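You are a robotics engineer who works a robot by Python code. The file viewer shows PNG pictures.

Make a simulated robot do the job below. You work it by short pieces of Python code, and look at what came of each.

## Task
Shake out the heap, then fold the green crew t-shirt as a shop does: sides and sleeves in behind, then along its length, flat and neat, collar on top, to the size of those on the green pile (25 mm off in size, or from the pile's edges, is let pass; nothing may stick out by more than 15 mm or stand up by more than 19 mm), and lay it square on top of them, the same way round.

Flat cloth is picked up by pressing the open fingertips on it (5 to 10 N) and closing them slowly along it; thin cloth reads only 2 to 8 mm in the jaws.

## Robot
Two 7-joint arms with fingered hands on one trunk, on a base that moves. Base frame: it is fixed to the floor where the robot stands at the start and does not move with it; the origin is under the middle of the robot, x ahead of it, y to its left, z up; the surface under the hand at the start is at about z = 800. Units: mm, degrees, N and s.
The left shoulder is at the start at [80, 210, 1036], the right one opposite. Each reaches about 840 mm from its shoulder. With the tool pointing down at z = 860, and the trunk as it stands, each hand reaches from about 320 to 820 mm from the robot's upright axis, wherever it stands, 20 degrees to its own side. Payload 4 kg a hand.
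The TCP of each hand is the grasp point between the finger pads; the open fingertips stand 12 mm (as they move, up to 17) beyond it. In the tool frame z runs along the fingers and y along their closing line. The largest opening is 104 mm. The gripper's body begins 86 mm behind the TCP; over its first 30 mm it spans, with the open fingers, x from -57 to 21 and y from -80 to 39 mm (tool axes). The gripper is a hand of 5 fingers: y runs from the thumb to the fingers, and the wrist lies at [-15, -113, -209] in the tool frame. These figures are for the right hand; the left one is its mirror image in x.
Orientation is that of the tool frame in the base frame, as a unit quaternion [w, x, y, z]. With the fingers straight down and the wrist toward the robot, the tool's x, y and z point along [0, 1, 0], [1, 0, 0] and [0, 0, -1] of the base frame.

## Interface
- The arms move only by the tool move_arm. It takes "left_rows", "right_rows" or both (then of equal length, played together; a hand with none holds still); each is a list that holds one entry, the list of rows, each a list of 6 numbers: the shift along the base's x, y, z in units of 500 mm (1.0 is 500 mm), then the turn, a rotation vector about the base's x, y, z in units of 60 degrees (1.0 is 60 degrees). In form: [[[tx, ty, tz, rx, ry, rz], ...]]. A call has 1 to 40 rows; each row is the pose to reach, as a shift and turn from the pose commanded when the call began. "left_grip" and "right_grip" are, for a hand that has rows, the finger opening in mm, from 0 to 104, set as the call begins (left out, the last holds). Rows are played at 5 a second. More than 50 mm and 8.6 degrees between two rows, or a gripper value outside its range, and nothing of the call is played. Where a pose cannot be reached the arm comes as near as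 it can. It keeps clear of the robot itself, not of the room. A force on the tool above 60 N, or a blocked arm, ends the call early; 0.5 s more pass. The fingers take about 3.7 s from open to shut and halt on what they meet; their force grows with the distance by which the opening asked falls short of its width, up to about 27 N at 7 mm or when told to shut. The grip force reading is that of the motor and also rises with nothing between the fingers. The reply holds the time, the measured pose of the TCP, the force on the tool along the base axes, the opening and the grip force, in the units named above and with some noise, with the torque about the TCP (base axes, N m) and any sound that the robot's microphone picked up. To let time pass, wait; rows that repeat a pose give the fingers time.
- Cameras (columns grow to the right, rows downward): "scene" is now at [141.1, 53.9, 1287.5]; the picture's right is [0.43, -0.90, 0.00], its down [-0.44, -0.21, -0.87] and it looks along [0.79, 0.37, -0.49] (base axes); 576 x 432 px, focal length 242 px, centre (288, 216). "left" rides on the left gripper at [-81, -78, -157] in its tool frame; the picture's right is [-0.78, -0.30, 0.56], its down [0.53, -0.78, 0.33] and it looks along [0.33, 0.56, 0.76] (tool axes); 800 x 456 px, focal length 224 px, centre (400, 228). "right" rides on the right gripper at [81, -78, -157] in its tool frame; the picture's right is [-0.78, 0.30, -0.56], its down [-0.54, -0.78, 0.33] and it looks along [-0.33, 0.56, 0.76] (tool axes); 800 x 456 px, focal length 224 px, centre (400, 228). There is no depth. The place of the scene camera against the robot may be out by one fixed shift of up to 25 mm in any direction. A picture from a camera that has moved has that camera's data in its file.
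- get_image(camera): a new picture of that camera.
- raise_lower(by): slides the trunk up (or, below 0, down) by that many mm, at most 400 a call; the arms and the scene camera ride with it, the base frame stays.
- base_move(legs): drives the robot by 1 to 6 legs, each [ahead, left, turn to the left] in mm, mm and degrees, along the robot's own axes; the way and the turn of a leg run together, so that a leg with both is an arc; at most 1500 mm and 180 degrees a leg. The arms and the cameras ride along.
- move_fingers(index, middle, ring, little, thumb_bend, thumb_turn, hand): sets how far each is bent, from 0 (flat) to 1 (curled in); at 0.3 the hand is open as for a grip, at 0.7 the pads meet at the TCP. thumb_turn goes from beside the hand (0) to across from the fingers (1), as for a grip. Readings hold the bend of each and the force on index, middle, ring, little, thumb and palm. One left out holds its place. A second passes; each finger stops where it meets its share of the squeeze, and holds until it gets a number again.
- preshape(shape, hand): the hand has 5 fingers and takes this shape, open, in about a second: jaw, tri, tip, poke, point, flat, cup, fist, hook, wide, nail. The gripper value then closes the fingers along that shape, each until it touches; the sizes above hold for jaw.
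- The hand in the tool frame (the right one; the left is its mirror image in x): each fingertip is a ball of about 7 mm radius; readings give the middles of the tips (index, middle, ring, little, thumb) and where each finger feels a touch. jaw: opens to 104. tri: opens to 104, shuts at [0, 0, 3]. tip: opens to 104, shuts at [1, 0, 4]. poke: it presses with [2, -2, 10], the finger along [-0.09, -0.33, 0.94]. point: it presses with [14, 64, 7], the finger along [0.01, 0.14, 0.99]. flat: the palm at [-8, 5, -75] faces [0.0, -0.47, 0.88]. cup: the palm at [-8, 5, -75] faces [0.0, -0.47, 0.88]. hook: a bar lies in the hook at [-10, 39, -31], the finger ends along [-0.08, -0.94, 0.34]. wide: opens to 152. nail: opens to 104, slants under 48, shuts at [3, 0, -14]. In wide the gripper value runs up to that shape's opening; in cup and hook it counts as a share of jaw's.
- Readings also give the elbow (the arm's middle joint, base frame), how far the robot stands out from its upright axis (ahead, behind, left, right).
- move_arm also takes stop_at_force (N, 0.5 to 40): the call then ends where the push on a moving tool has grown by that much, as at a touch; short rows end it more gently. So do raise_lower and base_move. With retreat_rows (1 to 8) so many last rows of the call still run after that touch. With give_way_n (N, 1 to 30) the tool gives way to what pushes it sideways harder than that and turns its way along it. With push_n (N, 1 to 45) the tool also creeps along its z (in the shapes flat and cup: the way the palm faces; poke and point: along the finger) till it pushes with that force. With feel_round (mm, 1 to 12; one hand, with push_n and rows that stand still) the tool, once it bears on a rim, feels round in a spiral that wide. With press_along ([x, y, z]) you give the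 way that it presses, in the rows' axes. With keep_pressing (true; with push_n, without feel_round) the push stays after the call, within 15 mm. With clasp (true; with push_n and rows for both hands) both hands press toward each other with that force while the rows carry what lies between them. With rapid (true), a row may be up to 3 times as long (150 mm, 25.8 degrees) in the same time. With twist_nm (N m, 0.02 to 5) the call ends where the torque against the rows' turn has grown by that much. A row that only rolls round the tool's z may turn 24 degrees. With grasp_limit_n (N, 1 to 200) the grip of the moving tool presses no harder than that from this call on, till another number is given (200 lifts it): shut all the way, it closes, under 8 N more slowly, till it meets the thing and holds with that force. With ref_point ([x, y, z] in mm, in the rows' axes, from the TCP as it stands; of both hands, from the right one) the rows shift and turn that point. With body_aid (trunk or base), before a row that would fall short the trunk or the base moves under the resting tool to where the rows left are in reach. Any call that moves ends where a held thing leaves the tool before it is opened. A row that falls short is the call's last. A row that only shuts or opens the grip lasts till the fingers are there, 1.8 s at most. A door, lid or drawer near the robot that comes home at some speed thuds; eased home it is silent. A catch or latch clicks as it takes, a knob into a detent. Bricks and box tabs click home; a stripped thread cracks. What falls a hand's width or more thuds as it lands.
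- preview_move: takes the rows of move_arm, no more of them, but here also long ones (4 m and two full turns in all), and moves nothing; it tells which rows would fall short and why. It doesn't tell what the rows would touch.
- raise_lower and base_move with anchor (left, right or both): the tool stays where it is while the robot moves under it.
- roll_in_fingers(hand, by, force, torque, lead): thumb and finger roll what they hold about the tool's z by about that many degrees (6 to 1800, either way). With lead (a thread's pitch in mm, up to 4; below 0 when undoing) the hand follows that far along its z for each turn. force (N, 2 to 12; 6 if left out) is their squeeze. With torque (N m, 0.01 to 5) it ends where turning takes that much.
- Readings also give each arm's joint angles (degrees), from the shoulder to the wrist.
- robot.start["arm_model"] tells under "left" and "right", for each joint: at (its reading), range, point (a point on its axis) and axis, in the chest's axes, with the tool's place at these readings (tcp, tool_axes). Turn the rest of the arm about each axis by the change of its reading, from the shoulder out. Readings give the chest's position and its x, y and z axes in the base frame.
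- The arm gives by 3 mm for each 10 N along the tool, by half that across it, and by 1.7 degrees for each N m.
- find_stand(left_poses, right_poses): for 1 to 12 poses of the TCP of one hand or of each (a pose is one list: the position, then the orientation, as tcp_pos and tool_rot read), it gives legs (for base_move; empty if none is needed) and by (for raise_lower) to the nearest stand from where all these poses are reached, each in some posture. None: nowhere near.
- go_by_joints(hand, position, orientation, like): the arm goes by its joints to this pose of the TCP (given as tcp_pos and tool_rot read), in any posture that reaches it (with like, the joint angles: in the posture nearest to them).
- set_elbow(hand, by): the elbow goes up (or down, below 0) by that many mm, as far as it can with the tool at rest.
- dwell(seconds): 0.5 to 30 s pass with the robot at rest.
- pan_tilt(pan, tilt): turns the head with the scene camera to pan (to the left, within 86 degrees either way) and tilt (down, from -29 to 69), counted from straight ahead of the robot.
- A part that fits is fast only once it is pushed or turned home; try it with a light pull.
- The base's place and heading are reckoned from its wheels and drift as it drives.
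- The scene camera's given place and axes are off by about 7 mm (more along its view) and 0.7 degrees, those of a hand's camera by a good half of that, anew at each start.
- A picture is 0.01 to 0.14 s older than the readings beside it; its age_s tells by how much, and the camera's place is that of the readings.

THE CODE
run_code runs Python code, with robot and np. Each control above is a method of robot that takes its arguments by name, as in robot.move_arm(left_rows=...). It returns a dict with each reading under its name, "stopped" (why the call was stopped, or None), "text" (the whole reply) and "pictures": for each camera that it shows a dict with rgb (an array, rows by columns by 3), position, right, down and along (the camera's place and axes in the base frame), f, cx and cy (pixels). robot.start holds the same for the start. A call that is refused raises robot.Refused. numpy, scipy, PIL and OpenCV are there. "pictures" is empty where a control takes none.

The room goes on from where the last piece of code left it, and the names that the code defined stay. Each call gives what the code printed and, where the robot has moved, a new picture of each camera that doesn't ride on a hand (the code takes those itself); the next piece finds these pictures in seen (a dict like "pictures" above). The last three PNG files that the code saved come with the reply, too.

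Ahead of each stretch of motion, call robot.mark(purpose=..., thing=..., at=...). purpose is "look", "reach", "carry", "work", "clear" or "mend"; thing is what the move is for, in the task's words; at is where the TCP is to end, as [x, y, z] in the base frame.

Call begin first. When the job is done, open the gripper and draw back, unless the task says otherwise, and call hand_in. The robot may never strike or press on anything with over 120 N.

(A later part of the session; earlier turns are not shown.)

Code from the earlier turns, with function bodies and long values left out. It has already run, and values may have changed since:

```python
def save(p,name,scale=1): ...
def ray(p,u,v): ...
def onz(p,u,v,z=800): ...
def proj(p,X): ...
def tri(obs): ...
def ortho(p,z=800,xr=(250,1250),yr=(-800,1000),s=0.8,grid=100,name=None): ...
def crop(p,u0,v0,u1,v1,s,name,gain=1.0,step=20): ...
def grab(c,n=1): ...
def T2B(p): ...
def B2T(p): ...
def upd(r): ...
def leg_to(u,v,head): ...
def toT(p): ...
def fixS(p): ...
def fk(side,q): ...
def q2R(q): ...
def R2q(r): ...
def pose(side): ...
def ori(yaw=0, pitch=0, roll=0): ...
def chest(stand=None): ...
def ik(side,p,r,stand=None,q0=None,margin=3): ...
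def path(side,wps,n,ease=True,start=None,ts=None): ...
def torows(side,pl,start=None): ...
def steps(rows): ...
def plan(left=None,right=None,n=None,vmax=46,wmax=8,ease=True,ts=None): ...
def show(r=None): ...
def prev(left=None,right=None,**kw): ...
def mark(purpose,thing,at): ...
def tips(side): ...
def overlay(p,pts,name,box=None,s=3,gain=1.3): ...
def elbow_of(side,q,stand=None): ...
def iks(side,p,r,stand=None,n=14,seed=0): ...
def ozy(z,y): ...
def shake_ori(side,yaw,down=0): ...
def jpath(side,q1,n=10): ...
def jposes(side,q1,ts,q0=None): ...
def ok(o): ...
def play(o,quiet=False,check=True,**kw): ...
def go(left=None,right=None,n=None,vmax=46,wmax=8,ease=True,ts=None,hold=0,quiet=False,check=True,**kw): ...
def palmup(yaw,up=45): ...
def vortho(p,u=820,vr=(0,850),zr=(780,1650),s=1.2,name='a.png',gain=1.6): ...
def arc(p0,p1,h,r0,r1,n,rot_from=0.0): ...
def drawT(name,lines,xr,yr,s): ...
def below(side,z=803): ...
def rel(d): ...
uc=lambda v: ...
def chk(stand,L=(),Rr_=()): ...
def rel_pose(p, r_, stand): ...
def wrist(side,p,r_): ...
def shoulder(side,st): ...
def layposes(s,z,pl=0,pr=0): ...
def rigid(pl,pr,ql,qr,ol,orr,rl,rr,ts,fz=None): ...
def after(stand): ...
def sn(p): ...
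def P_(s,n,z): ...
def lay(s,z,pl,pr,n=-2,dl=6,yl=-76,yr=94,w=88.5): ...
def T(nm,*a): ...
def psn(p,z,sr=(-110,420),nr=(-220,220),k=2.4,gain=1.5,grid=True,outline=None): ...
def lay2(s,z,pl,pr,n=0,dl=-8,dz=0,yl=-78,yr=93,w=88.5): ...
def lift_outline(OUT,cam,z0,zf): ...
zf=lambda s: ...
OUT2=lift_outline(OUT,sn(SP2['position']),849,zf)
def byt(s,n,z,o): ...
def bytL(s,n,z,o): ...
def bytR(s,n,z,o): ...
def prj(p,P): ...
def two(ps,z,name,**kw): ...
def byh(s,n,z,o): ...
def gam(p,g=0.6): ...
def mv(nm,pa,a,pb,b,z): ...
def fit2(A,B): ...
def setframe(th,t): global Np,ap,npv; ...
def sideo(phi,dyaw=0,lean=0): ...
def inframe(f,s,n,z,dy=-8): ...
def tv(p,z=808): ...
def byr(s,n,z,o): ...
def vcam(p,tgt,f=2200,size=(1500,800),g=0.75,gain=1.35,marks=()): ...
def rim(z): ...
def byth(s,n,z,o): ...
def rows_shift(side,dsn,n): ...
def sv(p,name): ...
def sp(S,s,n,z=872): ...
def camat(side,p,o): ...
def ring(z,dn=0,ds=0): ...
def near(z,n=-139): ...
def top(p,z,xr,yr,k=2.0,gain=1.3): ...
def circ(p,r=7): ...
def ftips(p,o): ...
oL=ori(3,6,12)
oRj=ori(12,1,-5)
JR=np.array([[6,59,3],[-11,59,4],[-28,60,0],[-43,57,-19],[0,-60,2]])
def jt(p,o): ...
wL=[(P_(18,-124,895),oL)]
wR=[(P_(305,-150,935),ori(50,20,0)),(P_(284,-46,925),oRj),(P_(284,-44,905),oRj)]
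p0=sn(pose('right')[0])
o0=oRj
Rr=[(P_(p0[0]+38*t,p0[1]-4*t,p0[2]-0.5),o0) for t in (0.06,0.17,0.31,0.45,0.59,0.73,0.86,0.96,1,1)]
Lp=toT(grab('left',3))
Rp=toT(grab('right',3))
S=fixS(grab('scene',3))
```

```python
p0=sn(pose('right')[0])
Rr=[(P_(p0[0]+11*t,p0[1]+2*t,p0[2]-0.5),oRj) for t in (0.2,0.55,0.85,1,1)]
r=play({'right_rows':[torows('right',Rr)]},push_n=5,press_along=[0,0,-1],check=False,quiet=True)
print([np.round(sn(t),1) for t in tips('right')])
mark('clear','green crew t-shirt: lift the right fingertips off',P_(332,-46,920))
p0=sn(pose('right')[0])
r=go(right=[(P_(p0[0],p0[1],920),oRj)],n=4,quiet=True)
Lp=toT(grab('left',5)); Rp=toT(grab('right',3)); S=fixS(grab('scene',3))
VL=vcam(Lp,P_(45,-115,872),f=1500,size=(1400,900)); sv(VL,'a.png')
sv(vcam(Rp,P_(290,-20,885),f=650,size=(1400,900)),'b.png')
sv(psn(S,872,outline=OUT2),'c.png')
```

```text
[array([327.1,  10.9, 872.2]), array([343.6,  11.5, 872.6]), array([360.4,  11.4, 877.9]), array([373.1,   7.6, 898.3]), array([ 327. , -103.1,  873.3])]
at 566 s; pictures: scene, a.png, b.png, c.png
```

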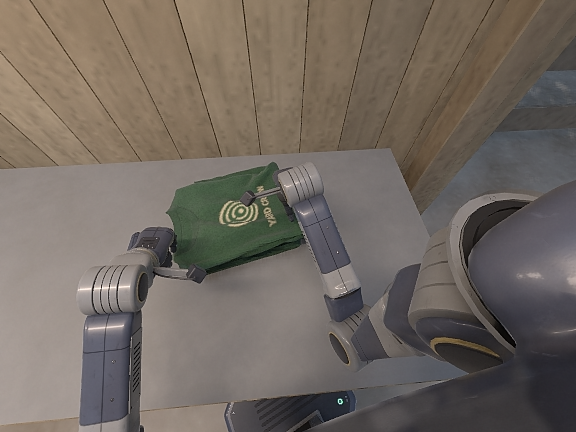

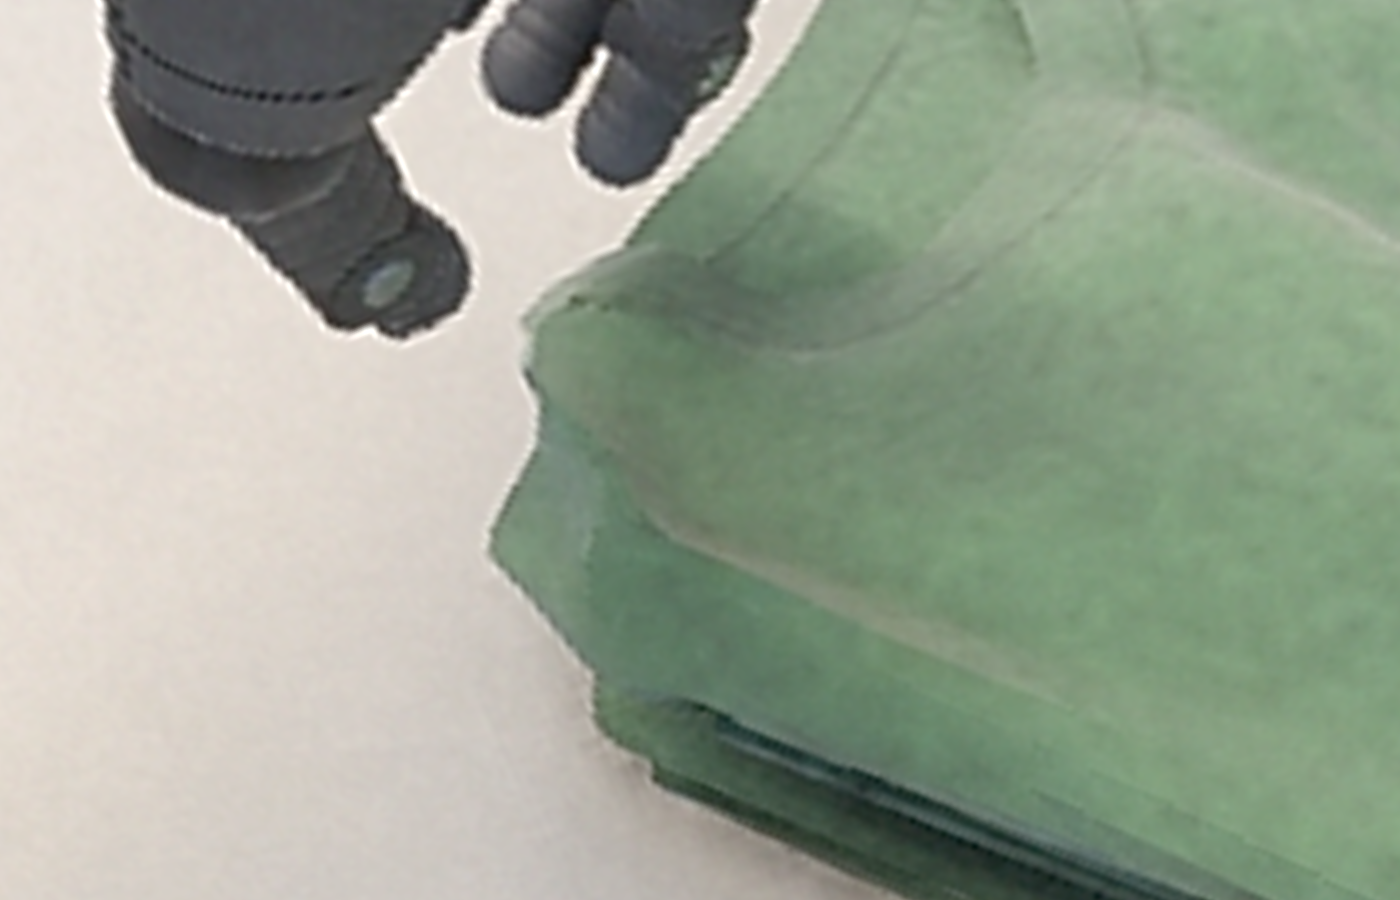

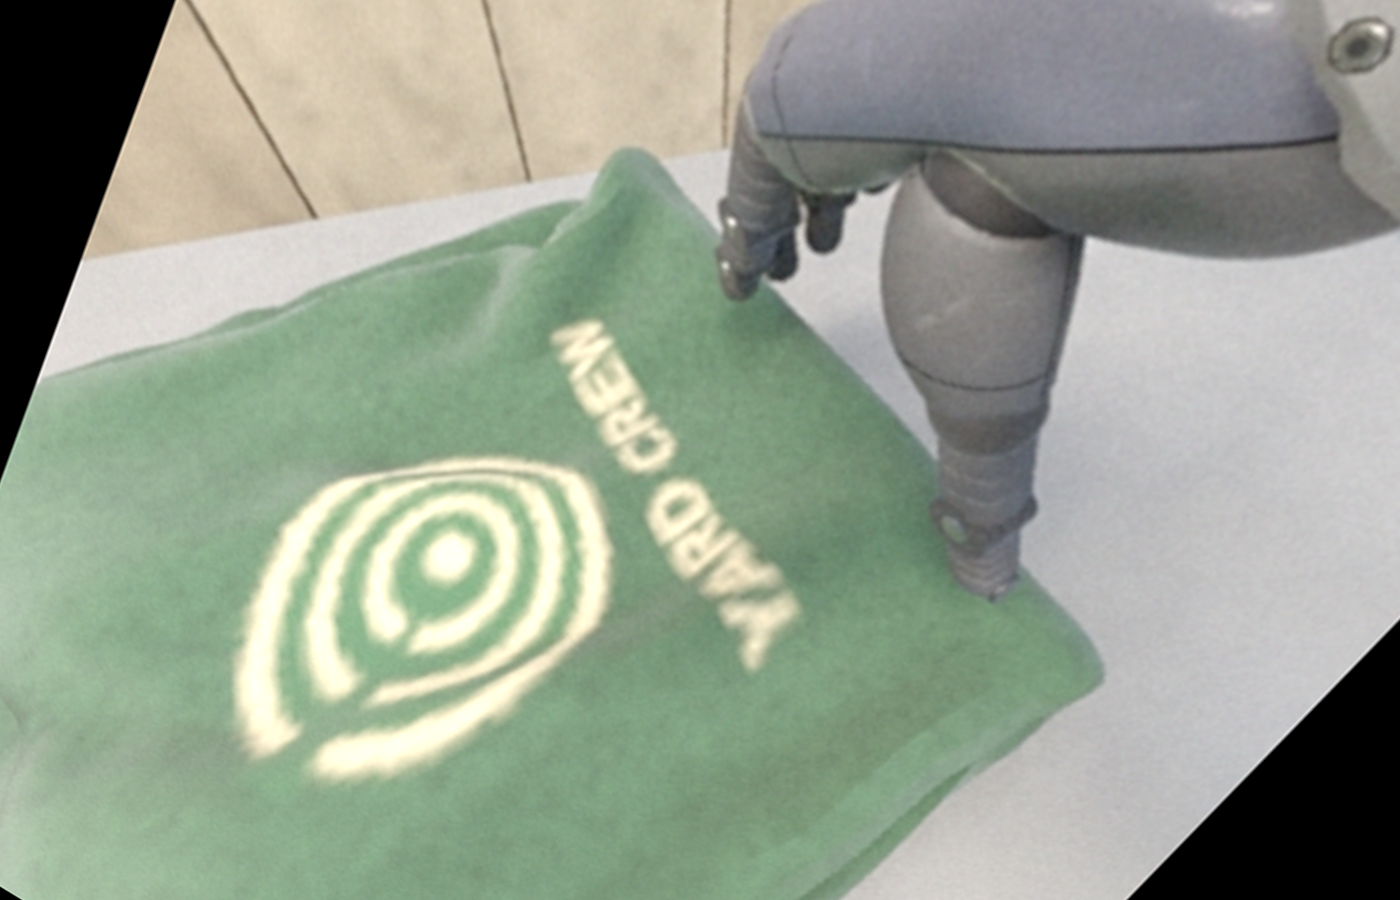

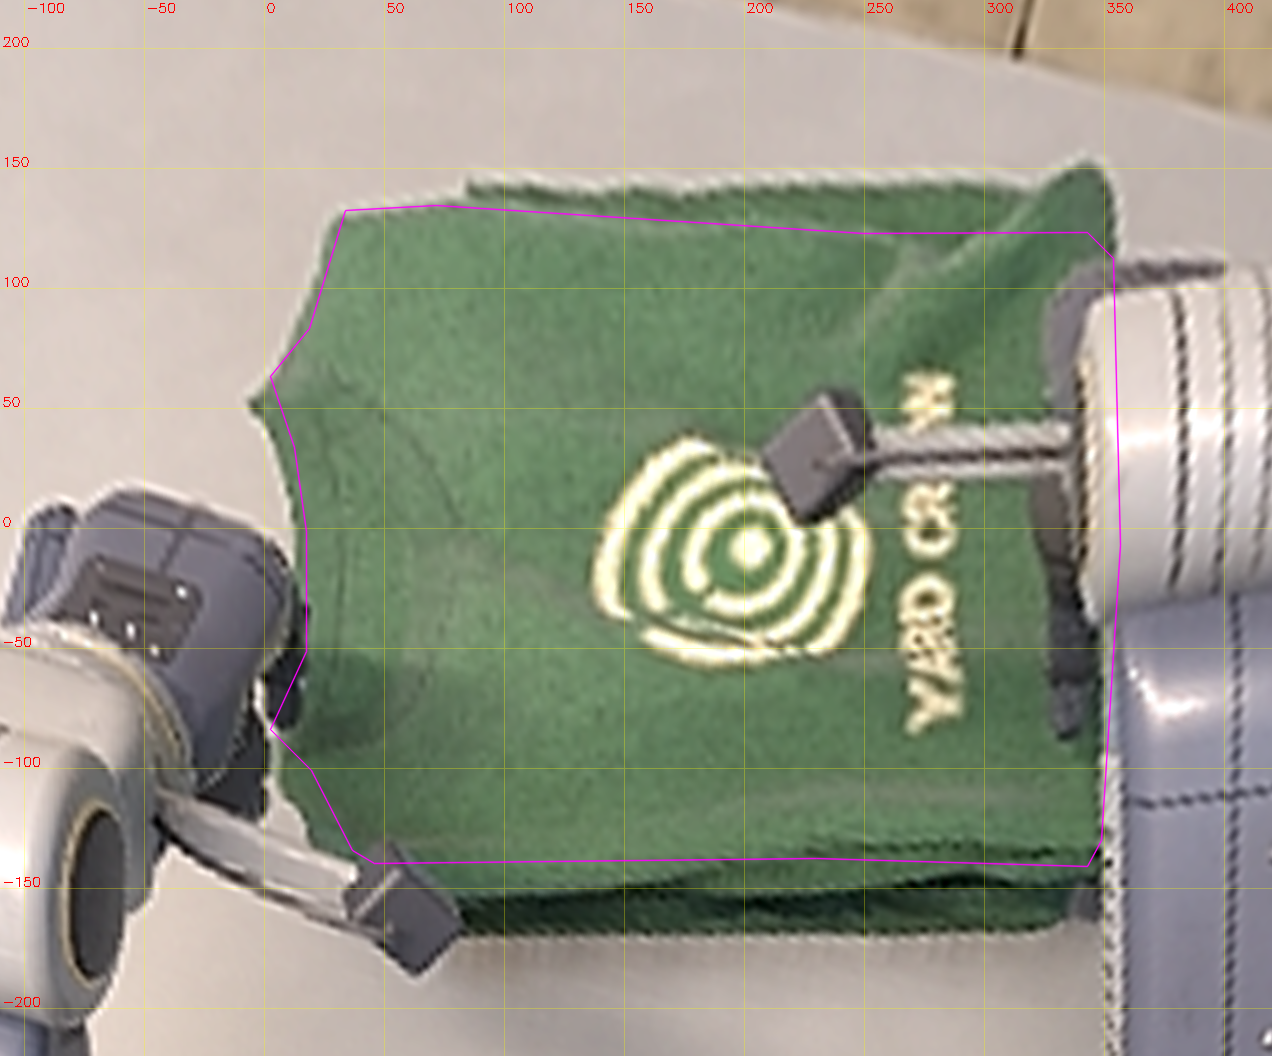

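```python
VR=vcam(Rp,P_(290,-20,885),f=650,size=(1400,900))
T('apex',(VR,635,148),sp(S,343,153))
T('W',(VR,555,330),sp(S,266,65))
T('ridge kink',(VR,530,250),sp(S,290,115))
oC=ori(-3,23,0)
w=[bytR(334,122,945,oC),bytR(334,126,920,oC),bytR(343,140,895,oC),bytR(349,150,872,oC)]
print(ftips(*w[-1]),camat('right',*w[-1]))
o=plan(right=w);print(len(o['right_rows'][0]),ok(o))
```

```text
apex [337.3 128.6 898.6] [1.5 1.5]
W [264.8  47.3 894.4] [2.2 2.2]
ridge kink [286.1 129.4 861.3] [4.6 4.6]
[array([323., 146., 873.]), array([347., 151., 871.]), array([366., 134., 872.]), array([380., 104., 875.]), array([282., 113., 877.])] (array([192., -34., 926.]), array([ 56.,  67., -48.]), array([ 268., -114.,  960.]))
7 (True, 'every row is in reach')
at 566 s; pictures: scene
```

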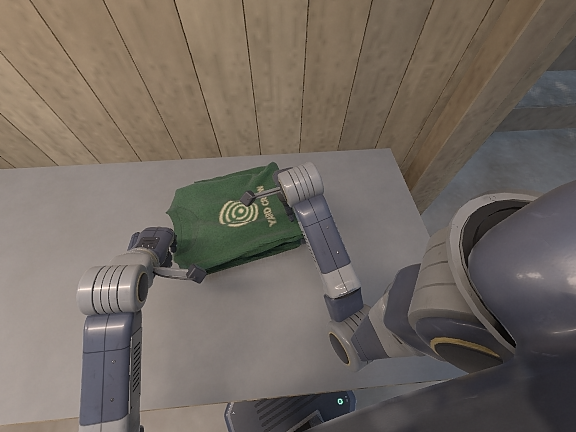

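```python
mark('mend','green crew t-shirt: lay the far fold corner flat',bytR(352,150,872,oC)[0])
r=upd(robot.preshape(shape='flat',hand='right'))
r=go(right=[bytR(337,122,940,oC),bytR(338,128,917,oC)],n=5,quiet=True)
r=go(right=[bytR(346,141,895,oC),bytR(352,150,874,oC)],n=7,quiet=True)
print([np.round(sn(t),1) for t in tips('right')])
r=play({'right_rows':[rows_shift('right',(0,0,0),6)]},push_n=7,press_along=[0,0,-1],check=False)
print([np.round(sn(t),1) for t in tips('right')])
S=fixS(grab('scene',3)); sv(psn(S,872,outline=OUT2),'a.png')
p0=sn(pose('right')[0])
r=go(right=[(P_(p0[0],p0[1],p0[2]+45),oC)],n=4,quiet=True)
Lp=toT(grab('left',3)); Rp=toT(grab('right',3)); S=fixS(grab('scene',3))
sv(vcam(Rp,P_(320,110,885),f=1000,size=(1400,700)),'b.png')
sv(psn(S,872,outline=OUT2),'c.png')
```

```text
[array([327.5, 144.8, 870.3]), array([352.9, 149.9, 874.6]), array([369. , 134.8, 877.4]), array([382.5, 102.7, 878. ]), array([285.4, 113.1, 881.2])]
t 572.2 stopped None
left [868.6 -97.4 925.6] z [0.1, 0.21, -0.97] y [0.99, 0.03, 0.1] F [ 0.8  1.  -1.1] open 20.1 grip 0.1 ff [0.0, 0.0, 0.0, 0.0, 0.0, 0.1] q [44.0, 6.0, -68.0, 116.0, -5.0, -75.0, -2.0]
right [1130.5 -333.3  809.6] z [0.39, -0.02, -0.92] y [0.92, -0.06, 0.39] F [-0.9  0.5  3.2] open 0.0 grip 0.1 ff [0.1, 0.1, 0.0, 0.0, 0.0, 0.0] q [-34.0, 12.0, 30.0, 74.0, -54.0, -40.0, 59.0]
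chest [ 505.  -376.2 1261.5]
["right joints allow a turn about the tool's z of: [130.0, -20.0]"]
[array([327.4, 146.6, 868.5]), array([353. , 149.4, 869.2]), array([370.3, 134.2, 871.4]), array([382.5, 102.1, 872.6]), array([285.4, 112.7, 875.7])]
at 574 s; pictures: scene, a.png, b.png, c.png
```

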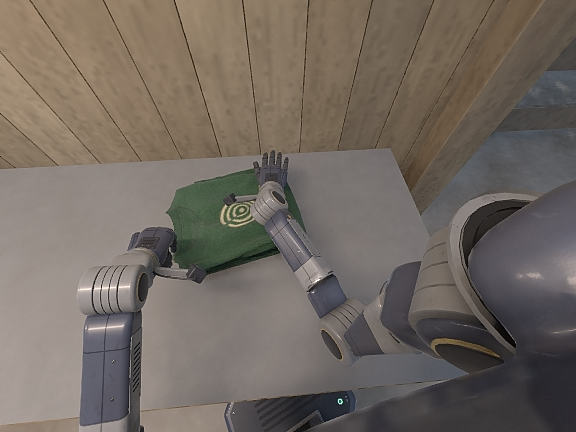

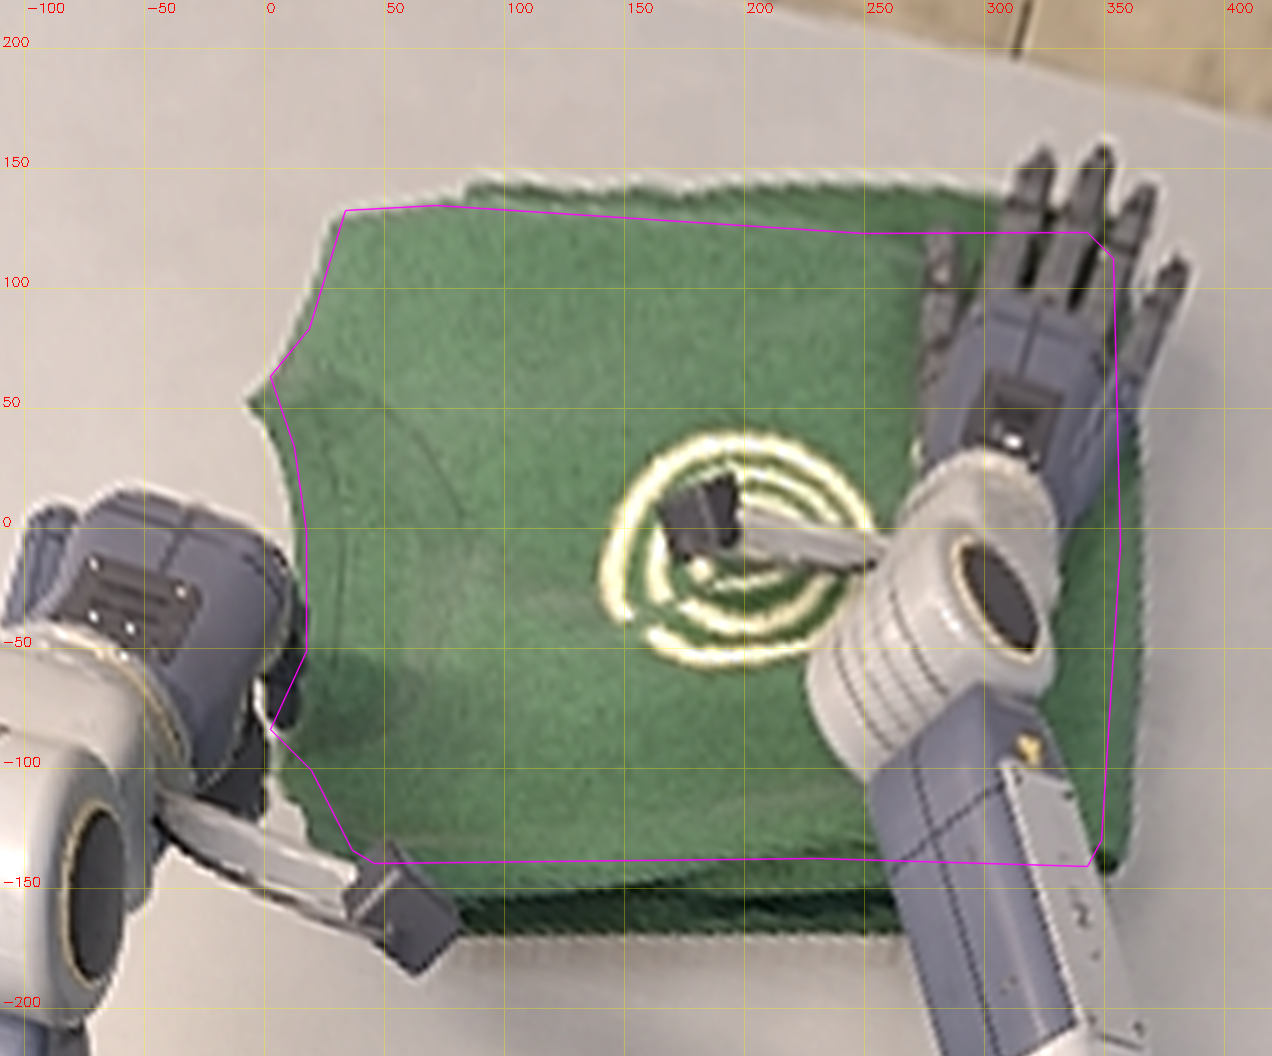

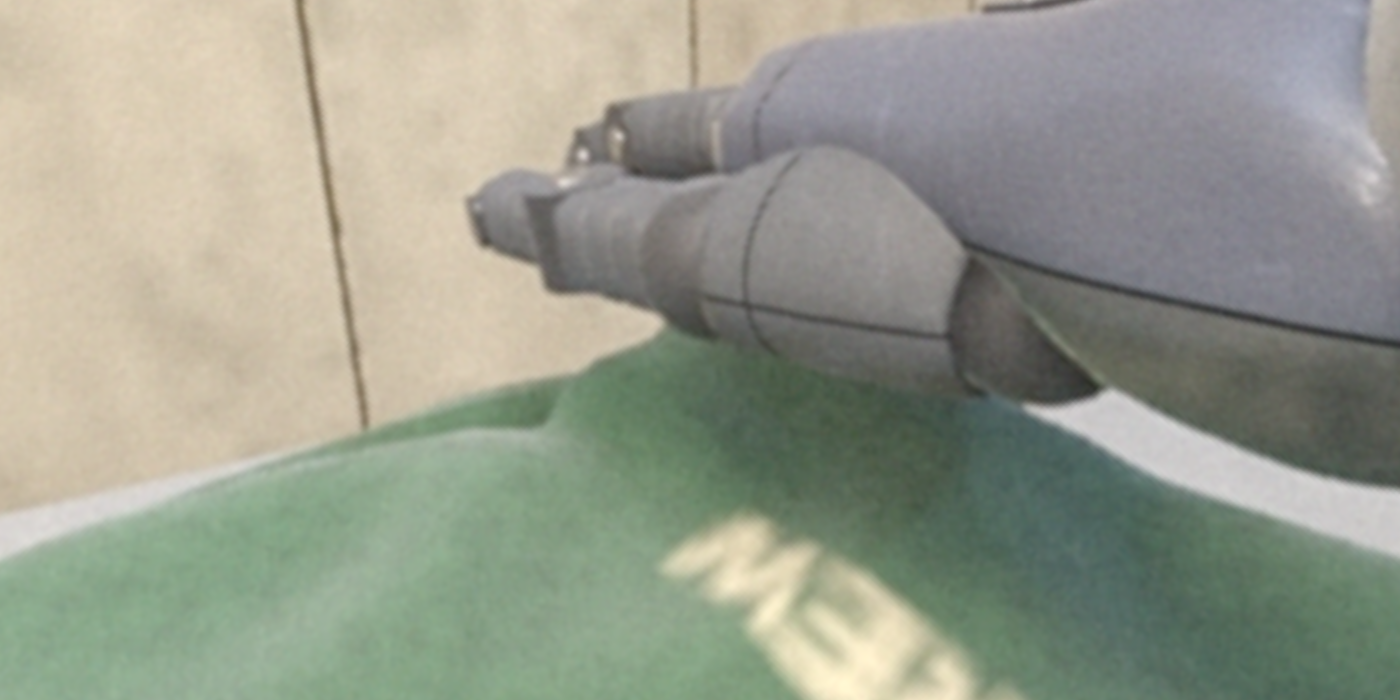

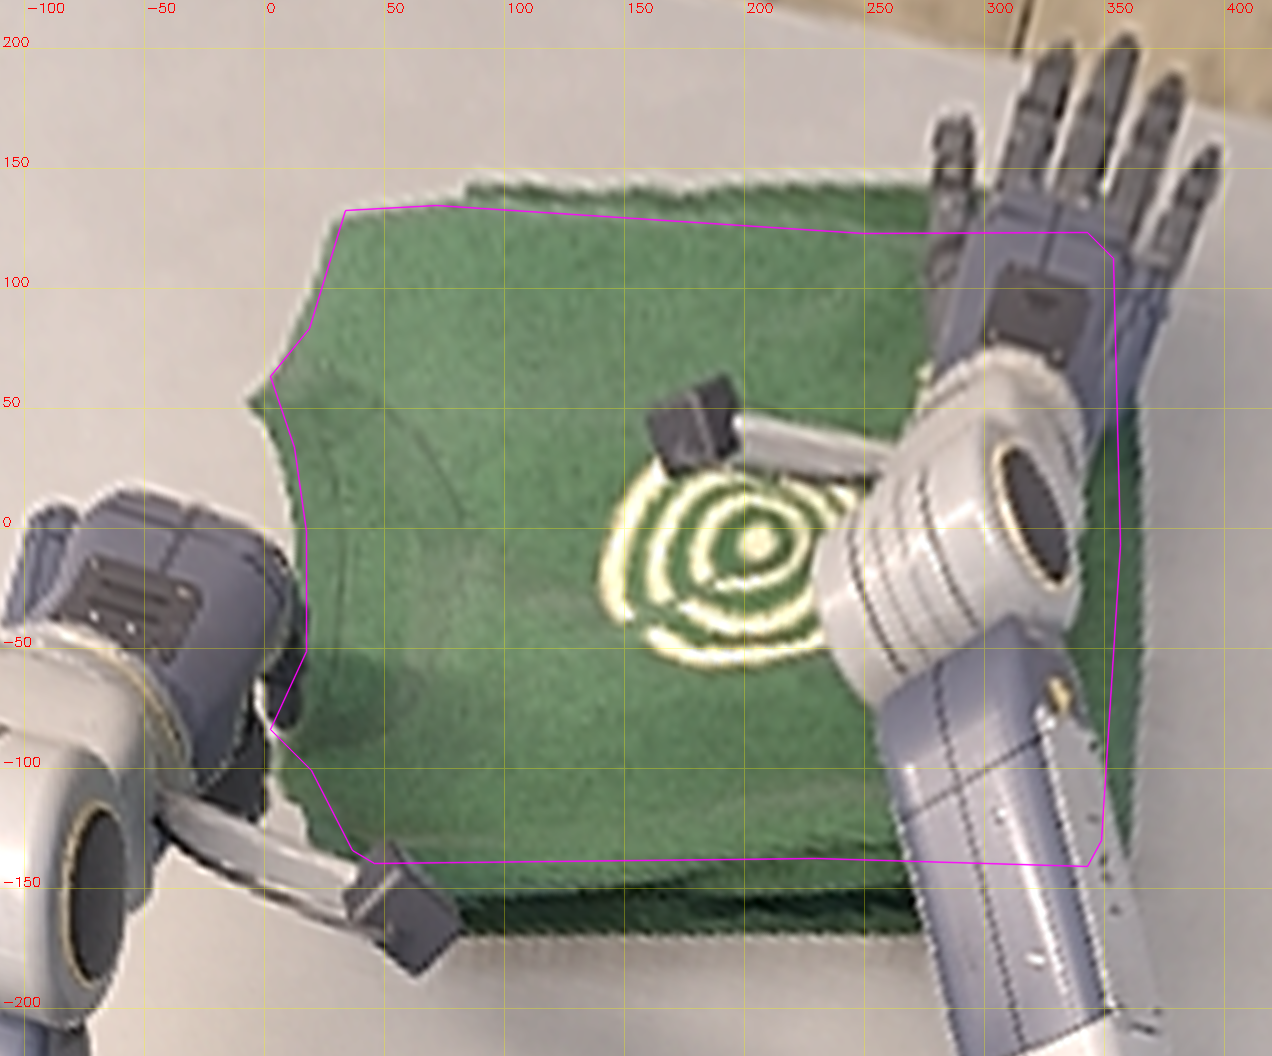

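```python
oLf=ori(17,4,12); oRk=ori(12,-8,-2)
r=upd(robot.preshape(shape='jaw',hand='right')) if False else None
print('jaw tips if shaped here',jt(*pose('right')))
wL=[(P_(30,0,935),ori(10,5,12)),(P_(53,106,905),oLf),(P_(54,108,884),oLf)]
wR=[(P_(325,45,935),ori(3,10,-1)),(P_(318,52,945),oRk)]
o=plan(left=wL,right=wR);print(len(o['left_rows'][0]),ok(o))
print(ok(plan(left=wL+[(P_(54,108,873),oLf),(P_(55,80,915),ori(-20,18,8)),(P_(58,25,960),ori(-65,35,0))],right=wR+[(P_(260,52,940),oRk),(P_(192,55,925),oRk),(P_(192,55,880),oRk),(P_(192,30,880),oRk)],ease=False)))
print(jt(P_(192,55,880),oRk),camat('right',P_(192,55,880),oRk),camat('left',P_(58,25,960),ori(-65,35,0)))
```

```text
jaw tips if shaped here [array([325., 123., 874.]), array([341., 118., 873.]), array([357., 112., 878.]), array([368.,  98., 894.]), array([297.,  16., 829.])]
9 (True, 'every row is in reach')
(True, 'every row is in reach')
[array([189., 113., 869.]), array([206., 112., 868.]), array([223., 113., 873.]), array([238., 112., 892.]), array([189.,  -5., 886.])] (array([ 102.,    4., 1043.]), array([ 38.,  43., -82.]), array([ 195.,  -28., 1103.])) (array([ -79.,  -82., 1044.]), array([ 82.,  48., -30.]), array([-154.,    3., 1066.]))
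at 574 s; pictures: scene
```

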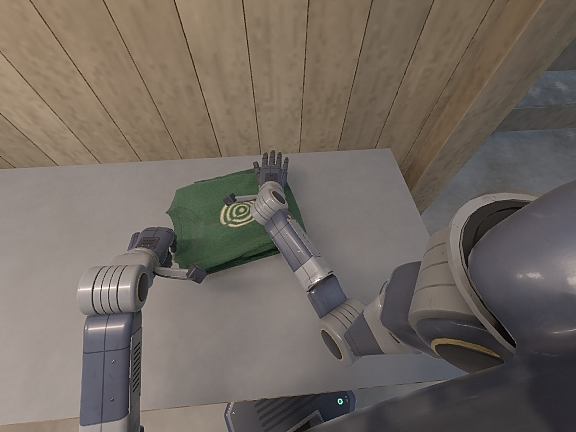

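```python
mark('mend','green crew t-shirt: pinch the far shoulder',P_(54,108,873))
r=play(o,left_grip=24)
r=upd(robot.preshape(shape='jaw',hand='right'))
print([np.round(sn(t),1) for t in tips('left')])
Lp=toT(grab('left',4)); Rp=toT(grab('right',4)); S=fixS(grab('scene',4))
sv(vcam(Lp,P_(75,115,870),f=800,size=(1400,800)),'a.png')
VR=vcam(Rp,P_(300,110,880),f=800,size=(1400,800)); sv(VR,'b.png')
sv(psn(S,872,outline=OUT2),'c.png')
```

```text
t 576.1 stopped None
left [1103.1  -72.9  883.7] z [0.0, 0.22, -0.98] y [0.96, 0.28, 0.07] F [ 0.  -0.3 -1. ] open 24.1 grip 0.0 ff [0.1, 0.1, 0.1, 0.0, 0.0, 0.0] q [-4.0, 53.0, -50.0, 49.0, 5.0, -61.0, 35.0]
right [1116.7 -342.3  945. ] z [-0.13, -0.06, -0.99] y [0.97, 0.21, -0.14] F [ 0.8 -0.4  0.9] open 96.1 grip 0.0 ff [0.0, 0.0, 0.1, 0.0, 0.0, 0.1] q [-19.0, 38.0, 29.0, 86.0, -21.0, -89.0, -3.0]
chest [ 507.1 -375.7 1260.7]
["left joints allow a turn about the tool's z of: [70.0, -50.0]", "right joints allow a turn about the tool's z of: [120.0, -120.0]"]
[array([ 58.7, 127.1, 879.8]), array([ 42.3, 126.9, 884.5]), array([ 26.1, 126.2, 890.8]), array([ 13.6, 127. , 905.5]), array([ 53. ,  88.9, 879.6])]
at 577 s; pictures: scene, a.png, b.png, c.png
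```

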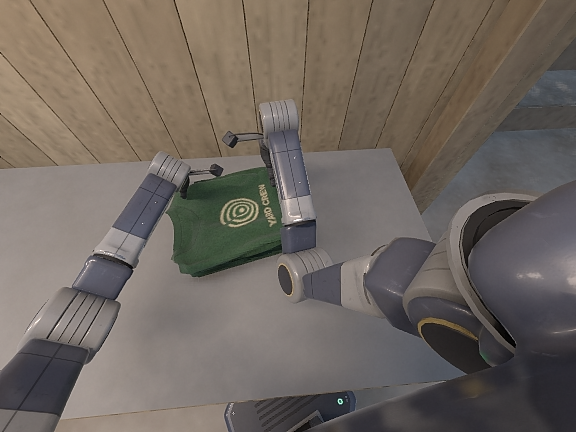

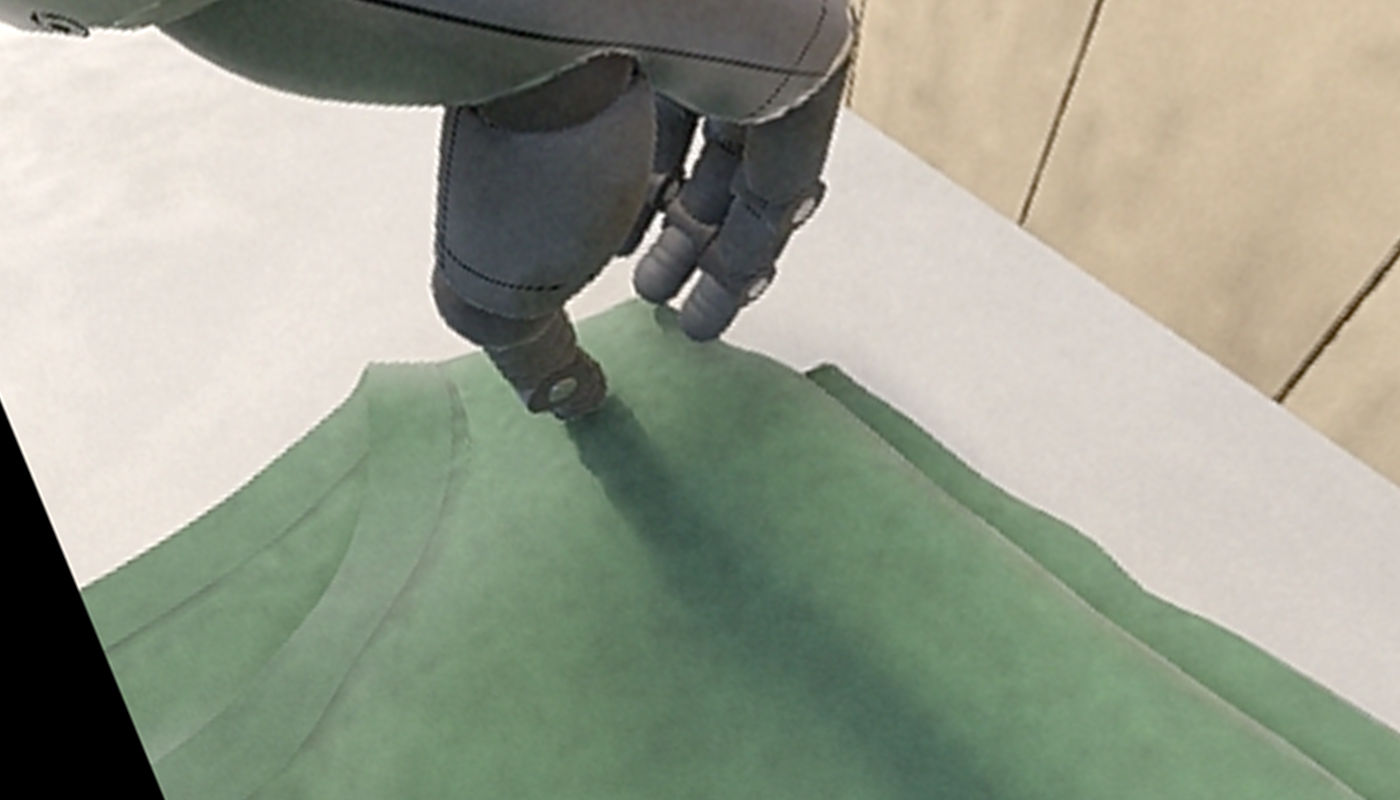

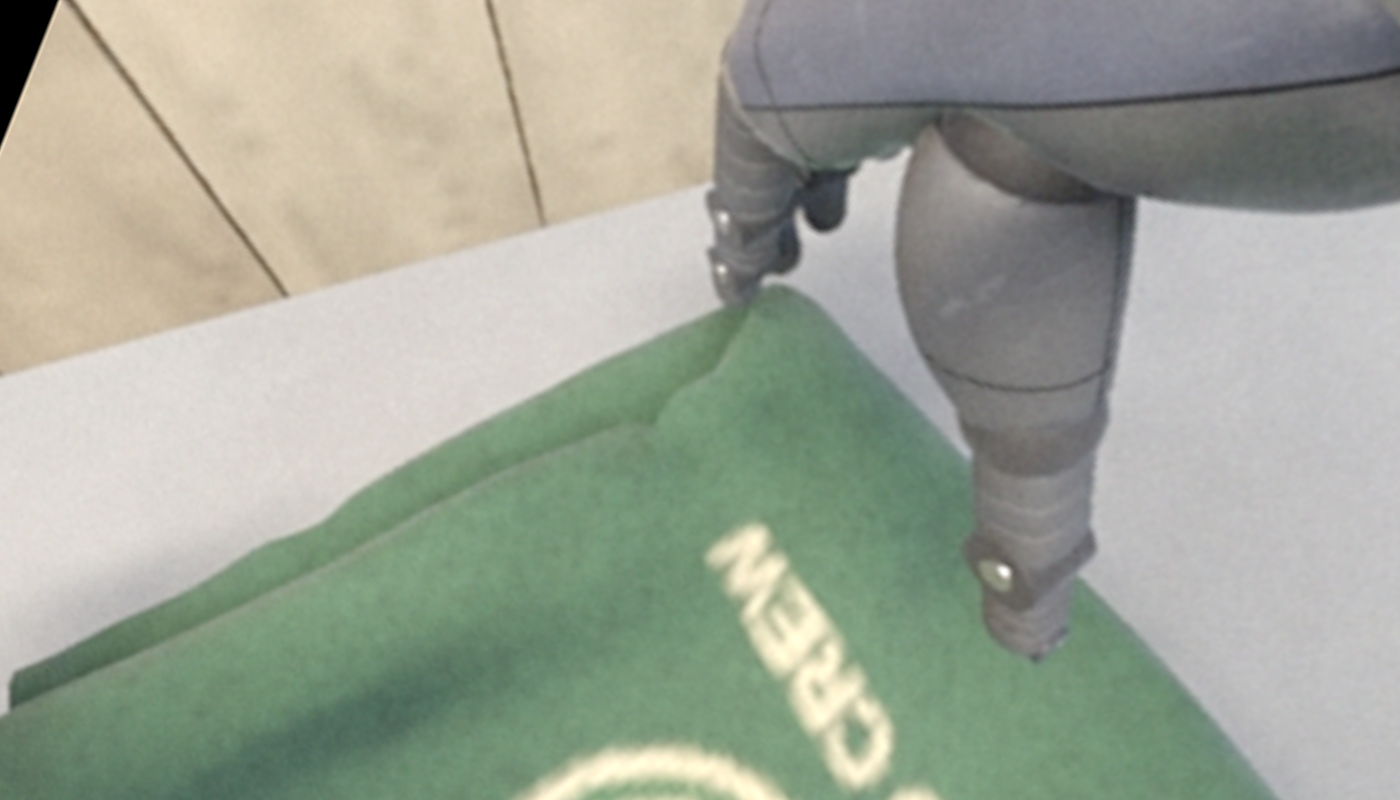

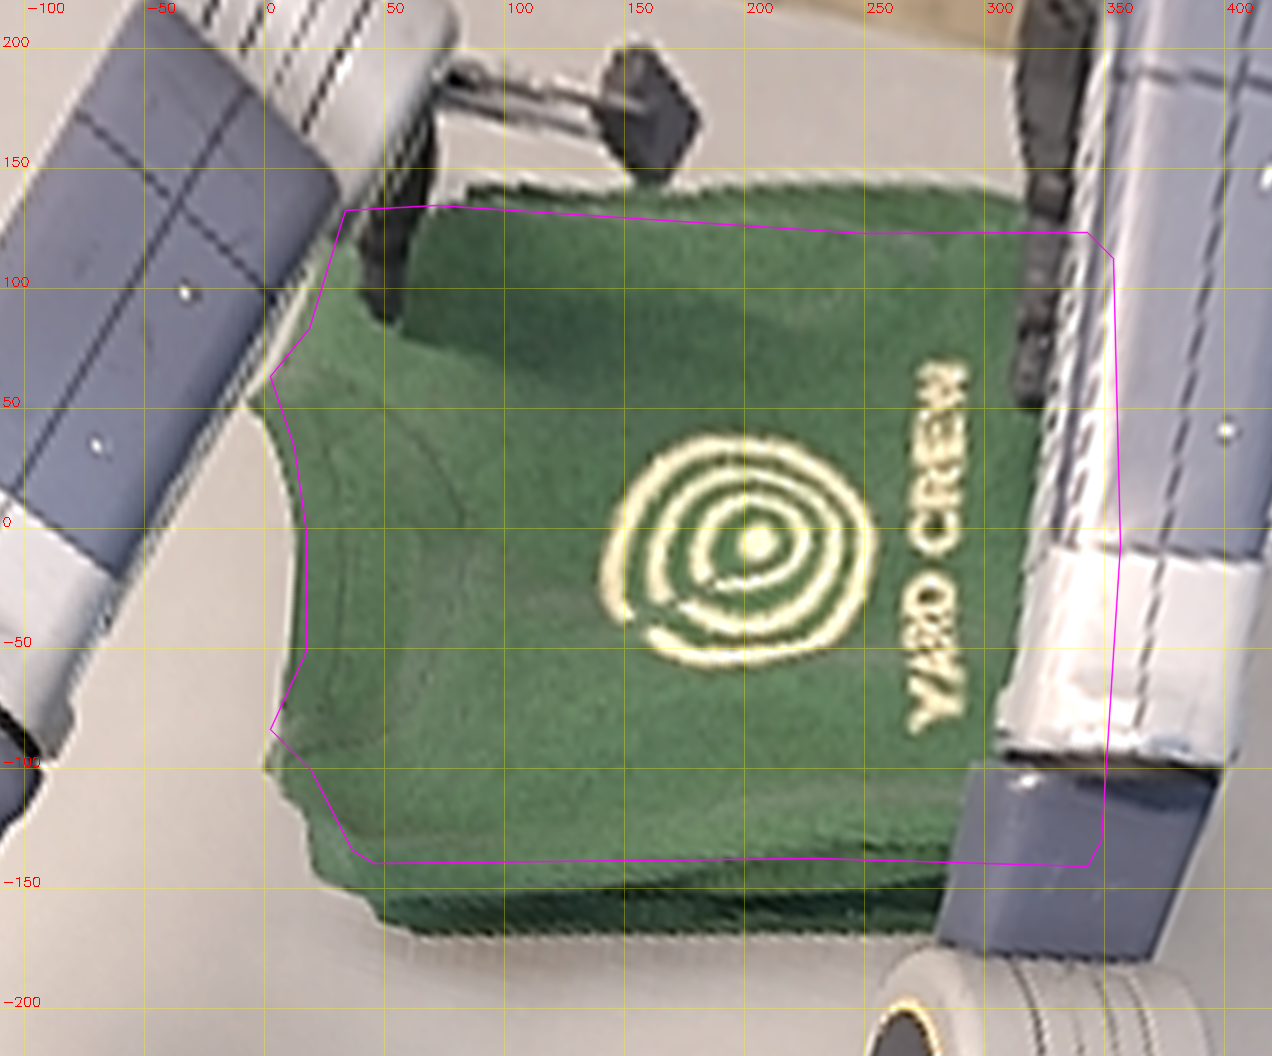

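```python
r=play({'left_rows':[torows('left',[(P_(54,105,879),oLf),(P_(54,104,874),oLf)]+[(P_(54,104,873),oLf)]*3)]},push_n=5,press_along=[0,0,-1],check=False)
tt=[sn(t) for t in tips('left')]; print(np.round(tt,1))
assert tt[0][2]>865.5
r=play({'left_rows':[rows_shift('left',(0,0,0),7)]},left_grip=0,push_n=5,press_along=[0,0,-1],check=False)
print([np.round(sn(t),1) for t in tips('left')])
mark('mend','green crew t-shirt: lift the far edge of the top half',P_(62,30,958))
r=go(left=[(P_(55,100,890),oLf),(P_(56,85,912),ori(0,12,10))],n=5)
Lp=toT(grab('left',3))
sv(vcam(Lp,P_(90,100,885),f=700,size=(1400,800)),'a.png')
```

```text
t 578.3 stopped None
left [1100.8  -74.4  874.3] z [0.02, 0.23, -0.97] y [0.96, 0.27, 0.08] F [-0.6 -2.4  9.1] open 23.8 grip 0.0 ff [0.0, 0.0, 0.0, 0.0, 0.0, 0.0] q [-4.0, 52.0, -50.0, 48.0, 4.0, -59.0, 36.0]
right [1116.5 -342.8  944.6] z [-0.13, -0.06, -0.99] y [0.97, 0.2, -0.14] F [0.7 0.8 1.3] open 97.2 grip 0.1 ff [0.0, 0.0, 0.0, 0.1, 0.1, 0.0] q [-19.0, 38.0, 29.0, 85.0, -21.0, -89.0, -2.0]
chest [ 505.9 -376.5 1260.7]
["left joints allow a turn about the tool's z of: [70.0, -50.0]"]
[[ 60.1 124.8 870.6]
 [ 43.7 124.5 875.4]
 [ 27.5 123.8 881.8]
 [ 15.2 124.4 896.5]
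 [ 55.4  85.7 869.6]]
t 581.3 stopped None
left [1100.4  -74.4  875.3] z [0.02, 0.23, -0.97] y [0.96, 0.27, 0.08] F [1.8 0.  5. ] open 0.0 grip 27.4 ff [0.1, 0.1, 0.0, 0.0, 0.0, 0.0] q [-4.0, 52.0, -50.0, 49.0, 4.0, -59.0, 36.0]
right [1116.4 -342.8  944.9] z [-0.13, -0.06, -0.99] y [0.97, 0.2, -0.14] F [0.8 0.9 1.2] open 97.2 grip 0.1 ff [0.0, 0.0, 0.0, 0.1, 0.1, 0.0] q [-19.0, 38.0, 29.0, 86.0, -21.0, -89.0, -2.0]
chest [ 506.2 -376.5 1260.7]
["left joints allow a turn about the tool's z of: [70.0, -50.0]"]
[array([ 58.6, 112.5, 869.4]), array([ 41.8, 107.8, 874.2]), array([ 27.5, 105.2, 881.9]), array([ 15.9, 104.7, 896.5]), array([ 53.3,  98.5, 872.2])]
t 583.2 stopped None
left [1079.   -79.3  909.7] z [0.2, 0.17, -0.97] y [0.98, -0.03, 0.2] F [ 0.4  0.9 -0.8] open 0.0 grip 26.9 ff [0.1, 0.1, 0.1, 0.0, 0.0, 0.0] q [11.0, 44.0, -52.0, 69.0, 14.0, -52.0, 14.0]
right [1117.1 -342.1  944.8] z [-0.13, -0.06, -0.99] y [0.97, 0.2, -0.14] F [0.3 1.2 0.9] open 97.2 grip 0.0 ff [0.0, 0.0, 0.1, 0.0, 0.1, 0.0] q [-19.0, 38.0, 29.0, 85.0, -21.0, -89.0, -2.0]
chest [ 506.7 -375.8 1260.7]
["left joints allow a turn about the tool's z of: [90.0, -100.0]"]
at 584 s; pictures: scene, a.png
```

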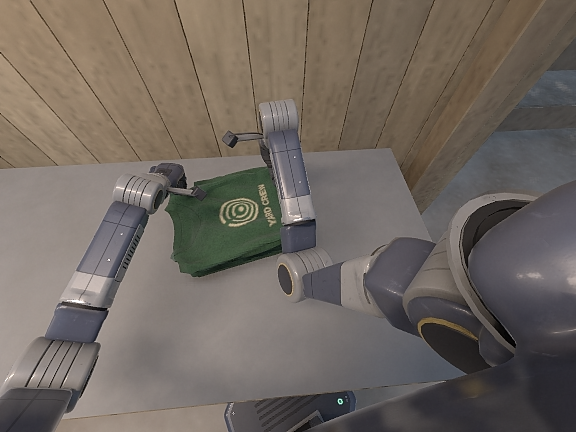

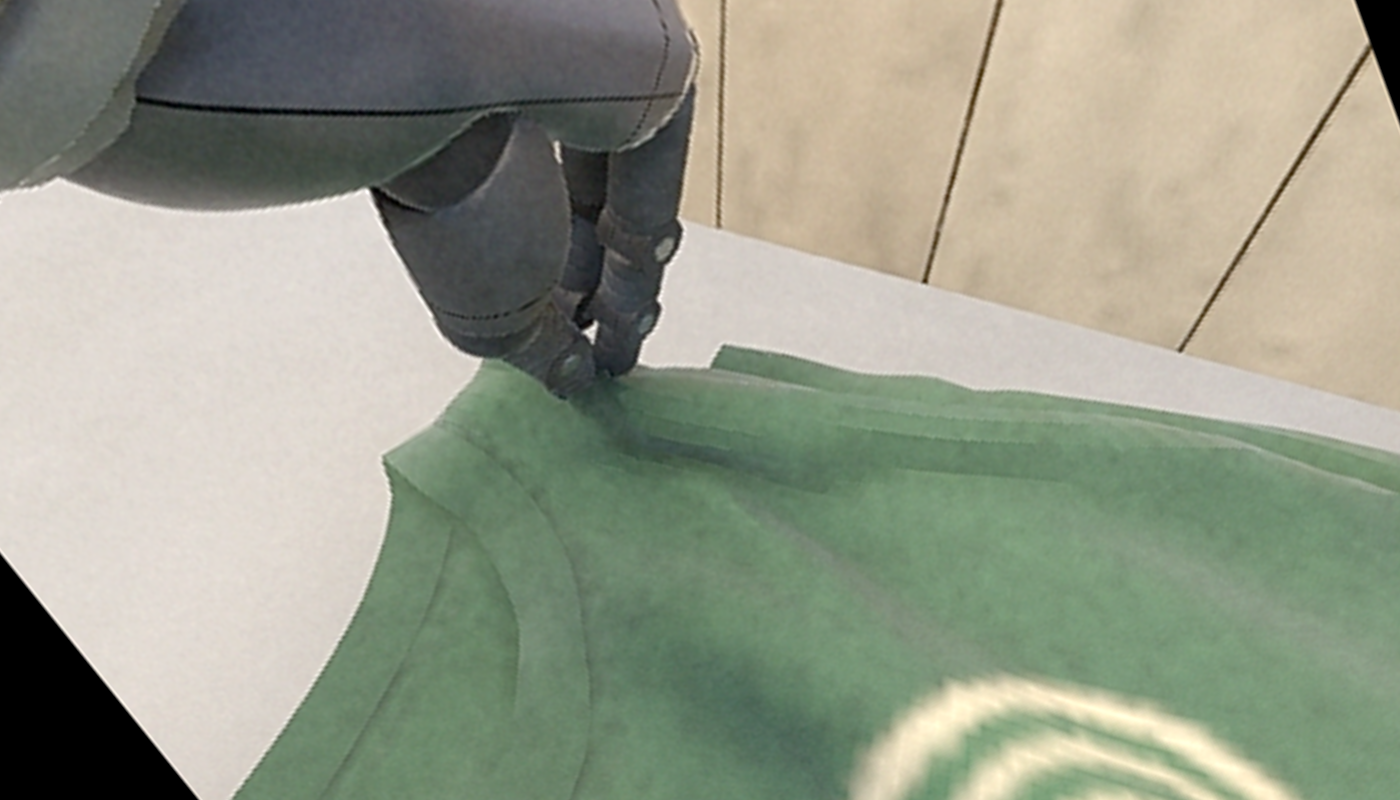

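```python
wL=[(P_(72,45,942),ori(-30,22,6)),(P_(93,-8,950),ori(-65,35,0))]
wR=[(P_(290,54,945),oRk),(P_(225,55,935),oRk)]
o=plan(left=wL,right=wR,n=12);print(ok(o),steps(o['left_rows'][0]))
r=play(o)
print([np.round(sn(t),1) for t in tips('right')])
Lp=toT(grab('left',3)); Rp=toT(grab('right',4)); S=fixS(grab('scene',3))
VR=vcam(Rp,P_(200,100,875),f=700,size=(1400,900)); sv(VR,'a.png')
sv(psn(Rp,868,outline=OUT2,sr=(20,370),nr=(-10,190),k=4,gain=1.3),'b.png')
```

```text
(True, 'every row is in reach') (np.float64(11.910067557747178), np.float64(7.036717120266407))
t 589.8 stopped None
left [1001.2 -140.8  949.3] z [0.24, -0.52, -0.82] y [0.35, -0.74, 0.57] F [3.3 2.5 0.9] open 0.0 grip 27.0 ff [0.0, 0.1, 0.0, 0.1, 0.0, 0.0] q [21.0, 49.0, -50.0, 51.0, 107.0, -75.0, -88.0]
right [1095.  -251.3  933.8] z [-0.13, -0.06, -0.99] y [0.97, 0.2, -0.14] F [0.7 0.3 0.8] open 97.2 grip 0.0 ff [0.0, 0.1, 0.0, 0.1, 0.0, 0.1] q [-28.0, 40.0, 27.0, 78.0, -26.0, -85.0, 11.0]
chest [ 506.5 -375.1 1261.1]
["left joints allow a turn about the tool's z of: [50.0, -250.0]", "right joints allow a turn about the tool's z of: [90.0, -120.0]"]
[array([222. , 108.8, 921.8]), array([239.5, 110.9, 922.3]), array([255.9, 111.6, 926. ]), array([271.3, 110.8, 945.3]), array([220.4,  -4. , 939.8])]
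at 592 s; pictures: scene, a.png, b.png
```

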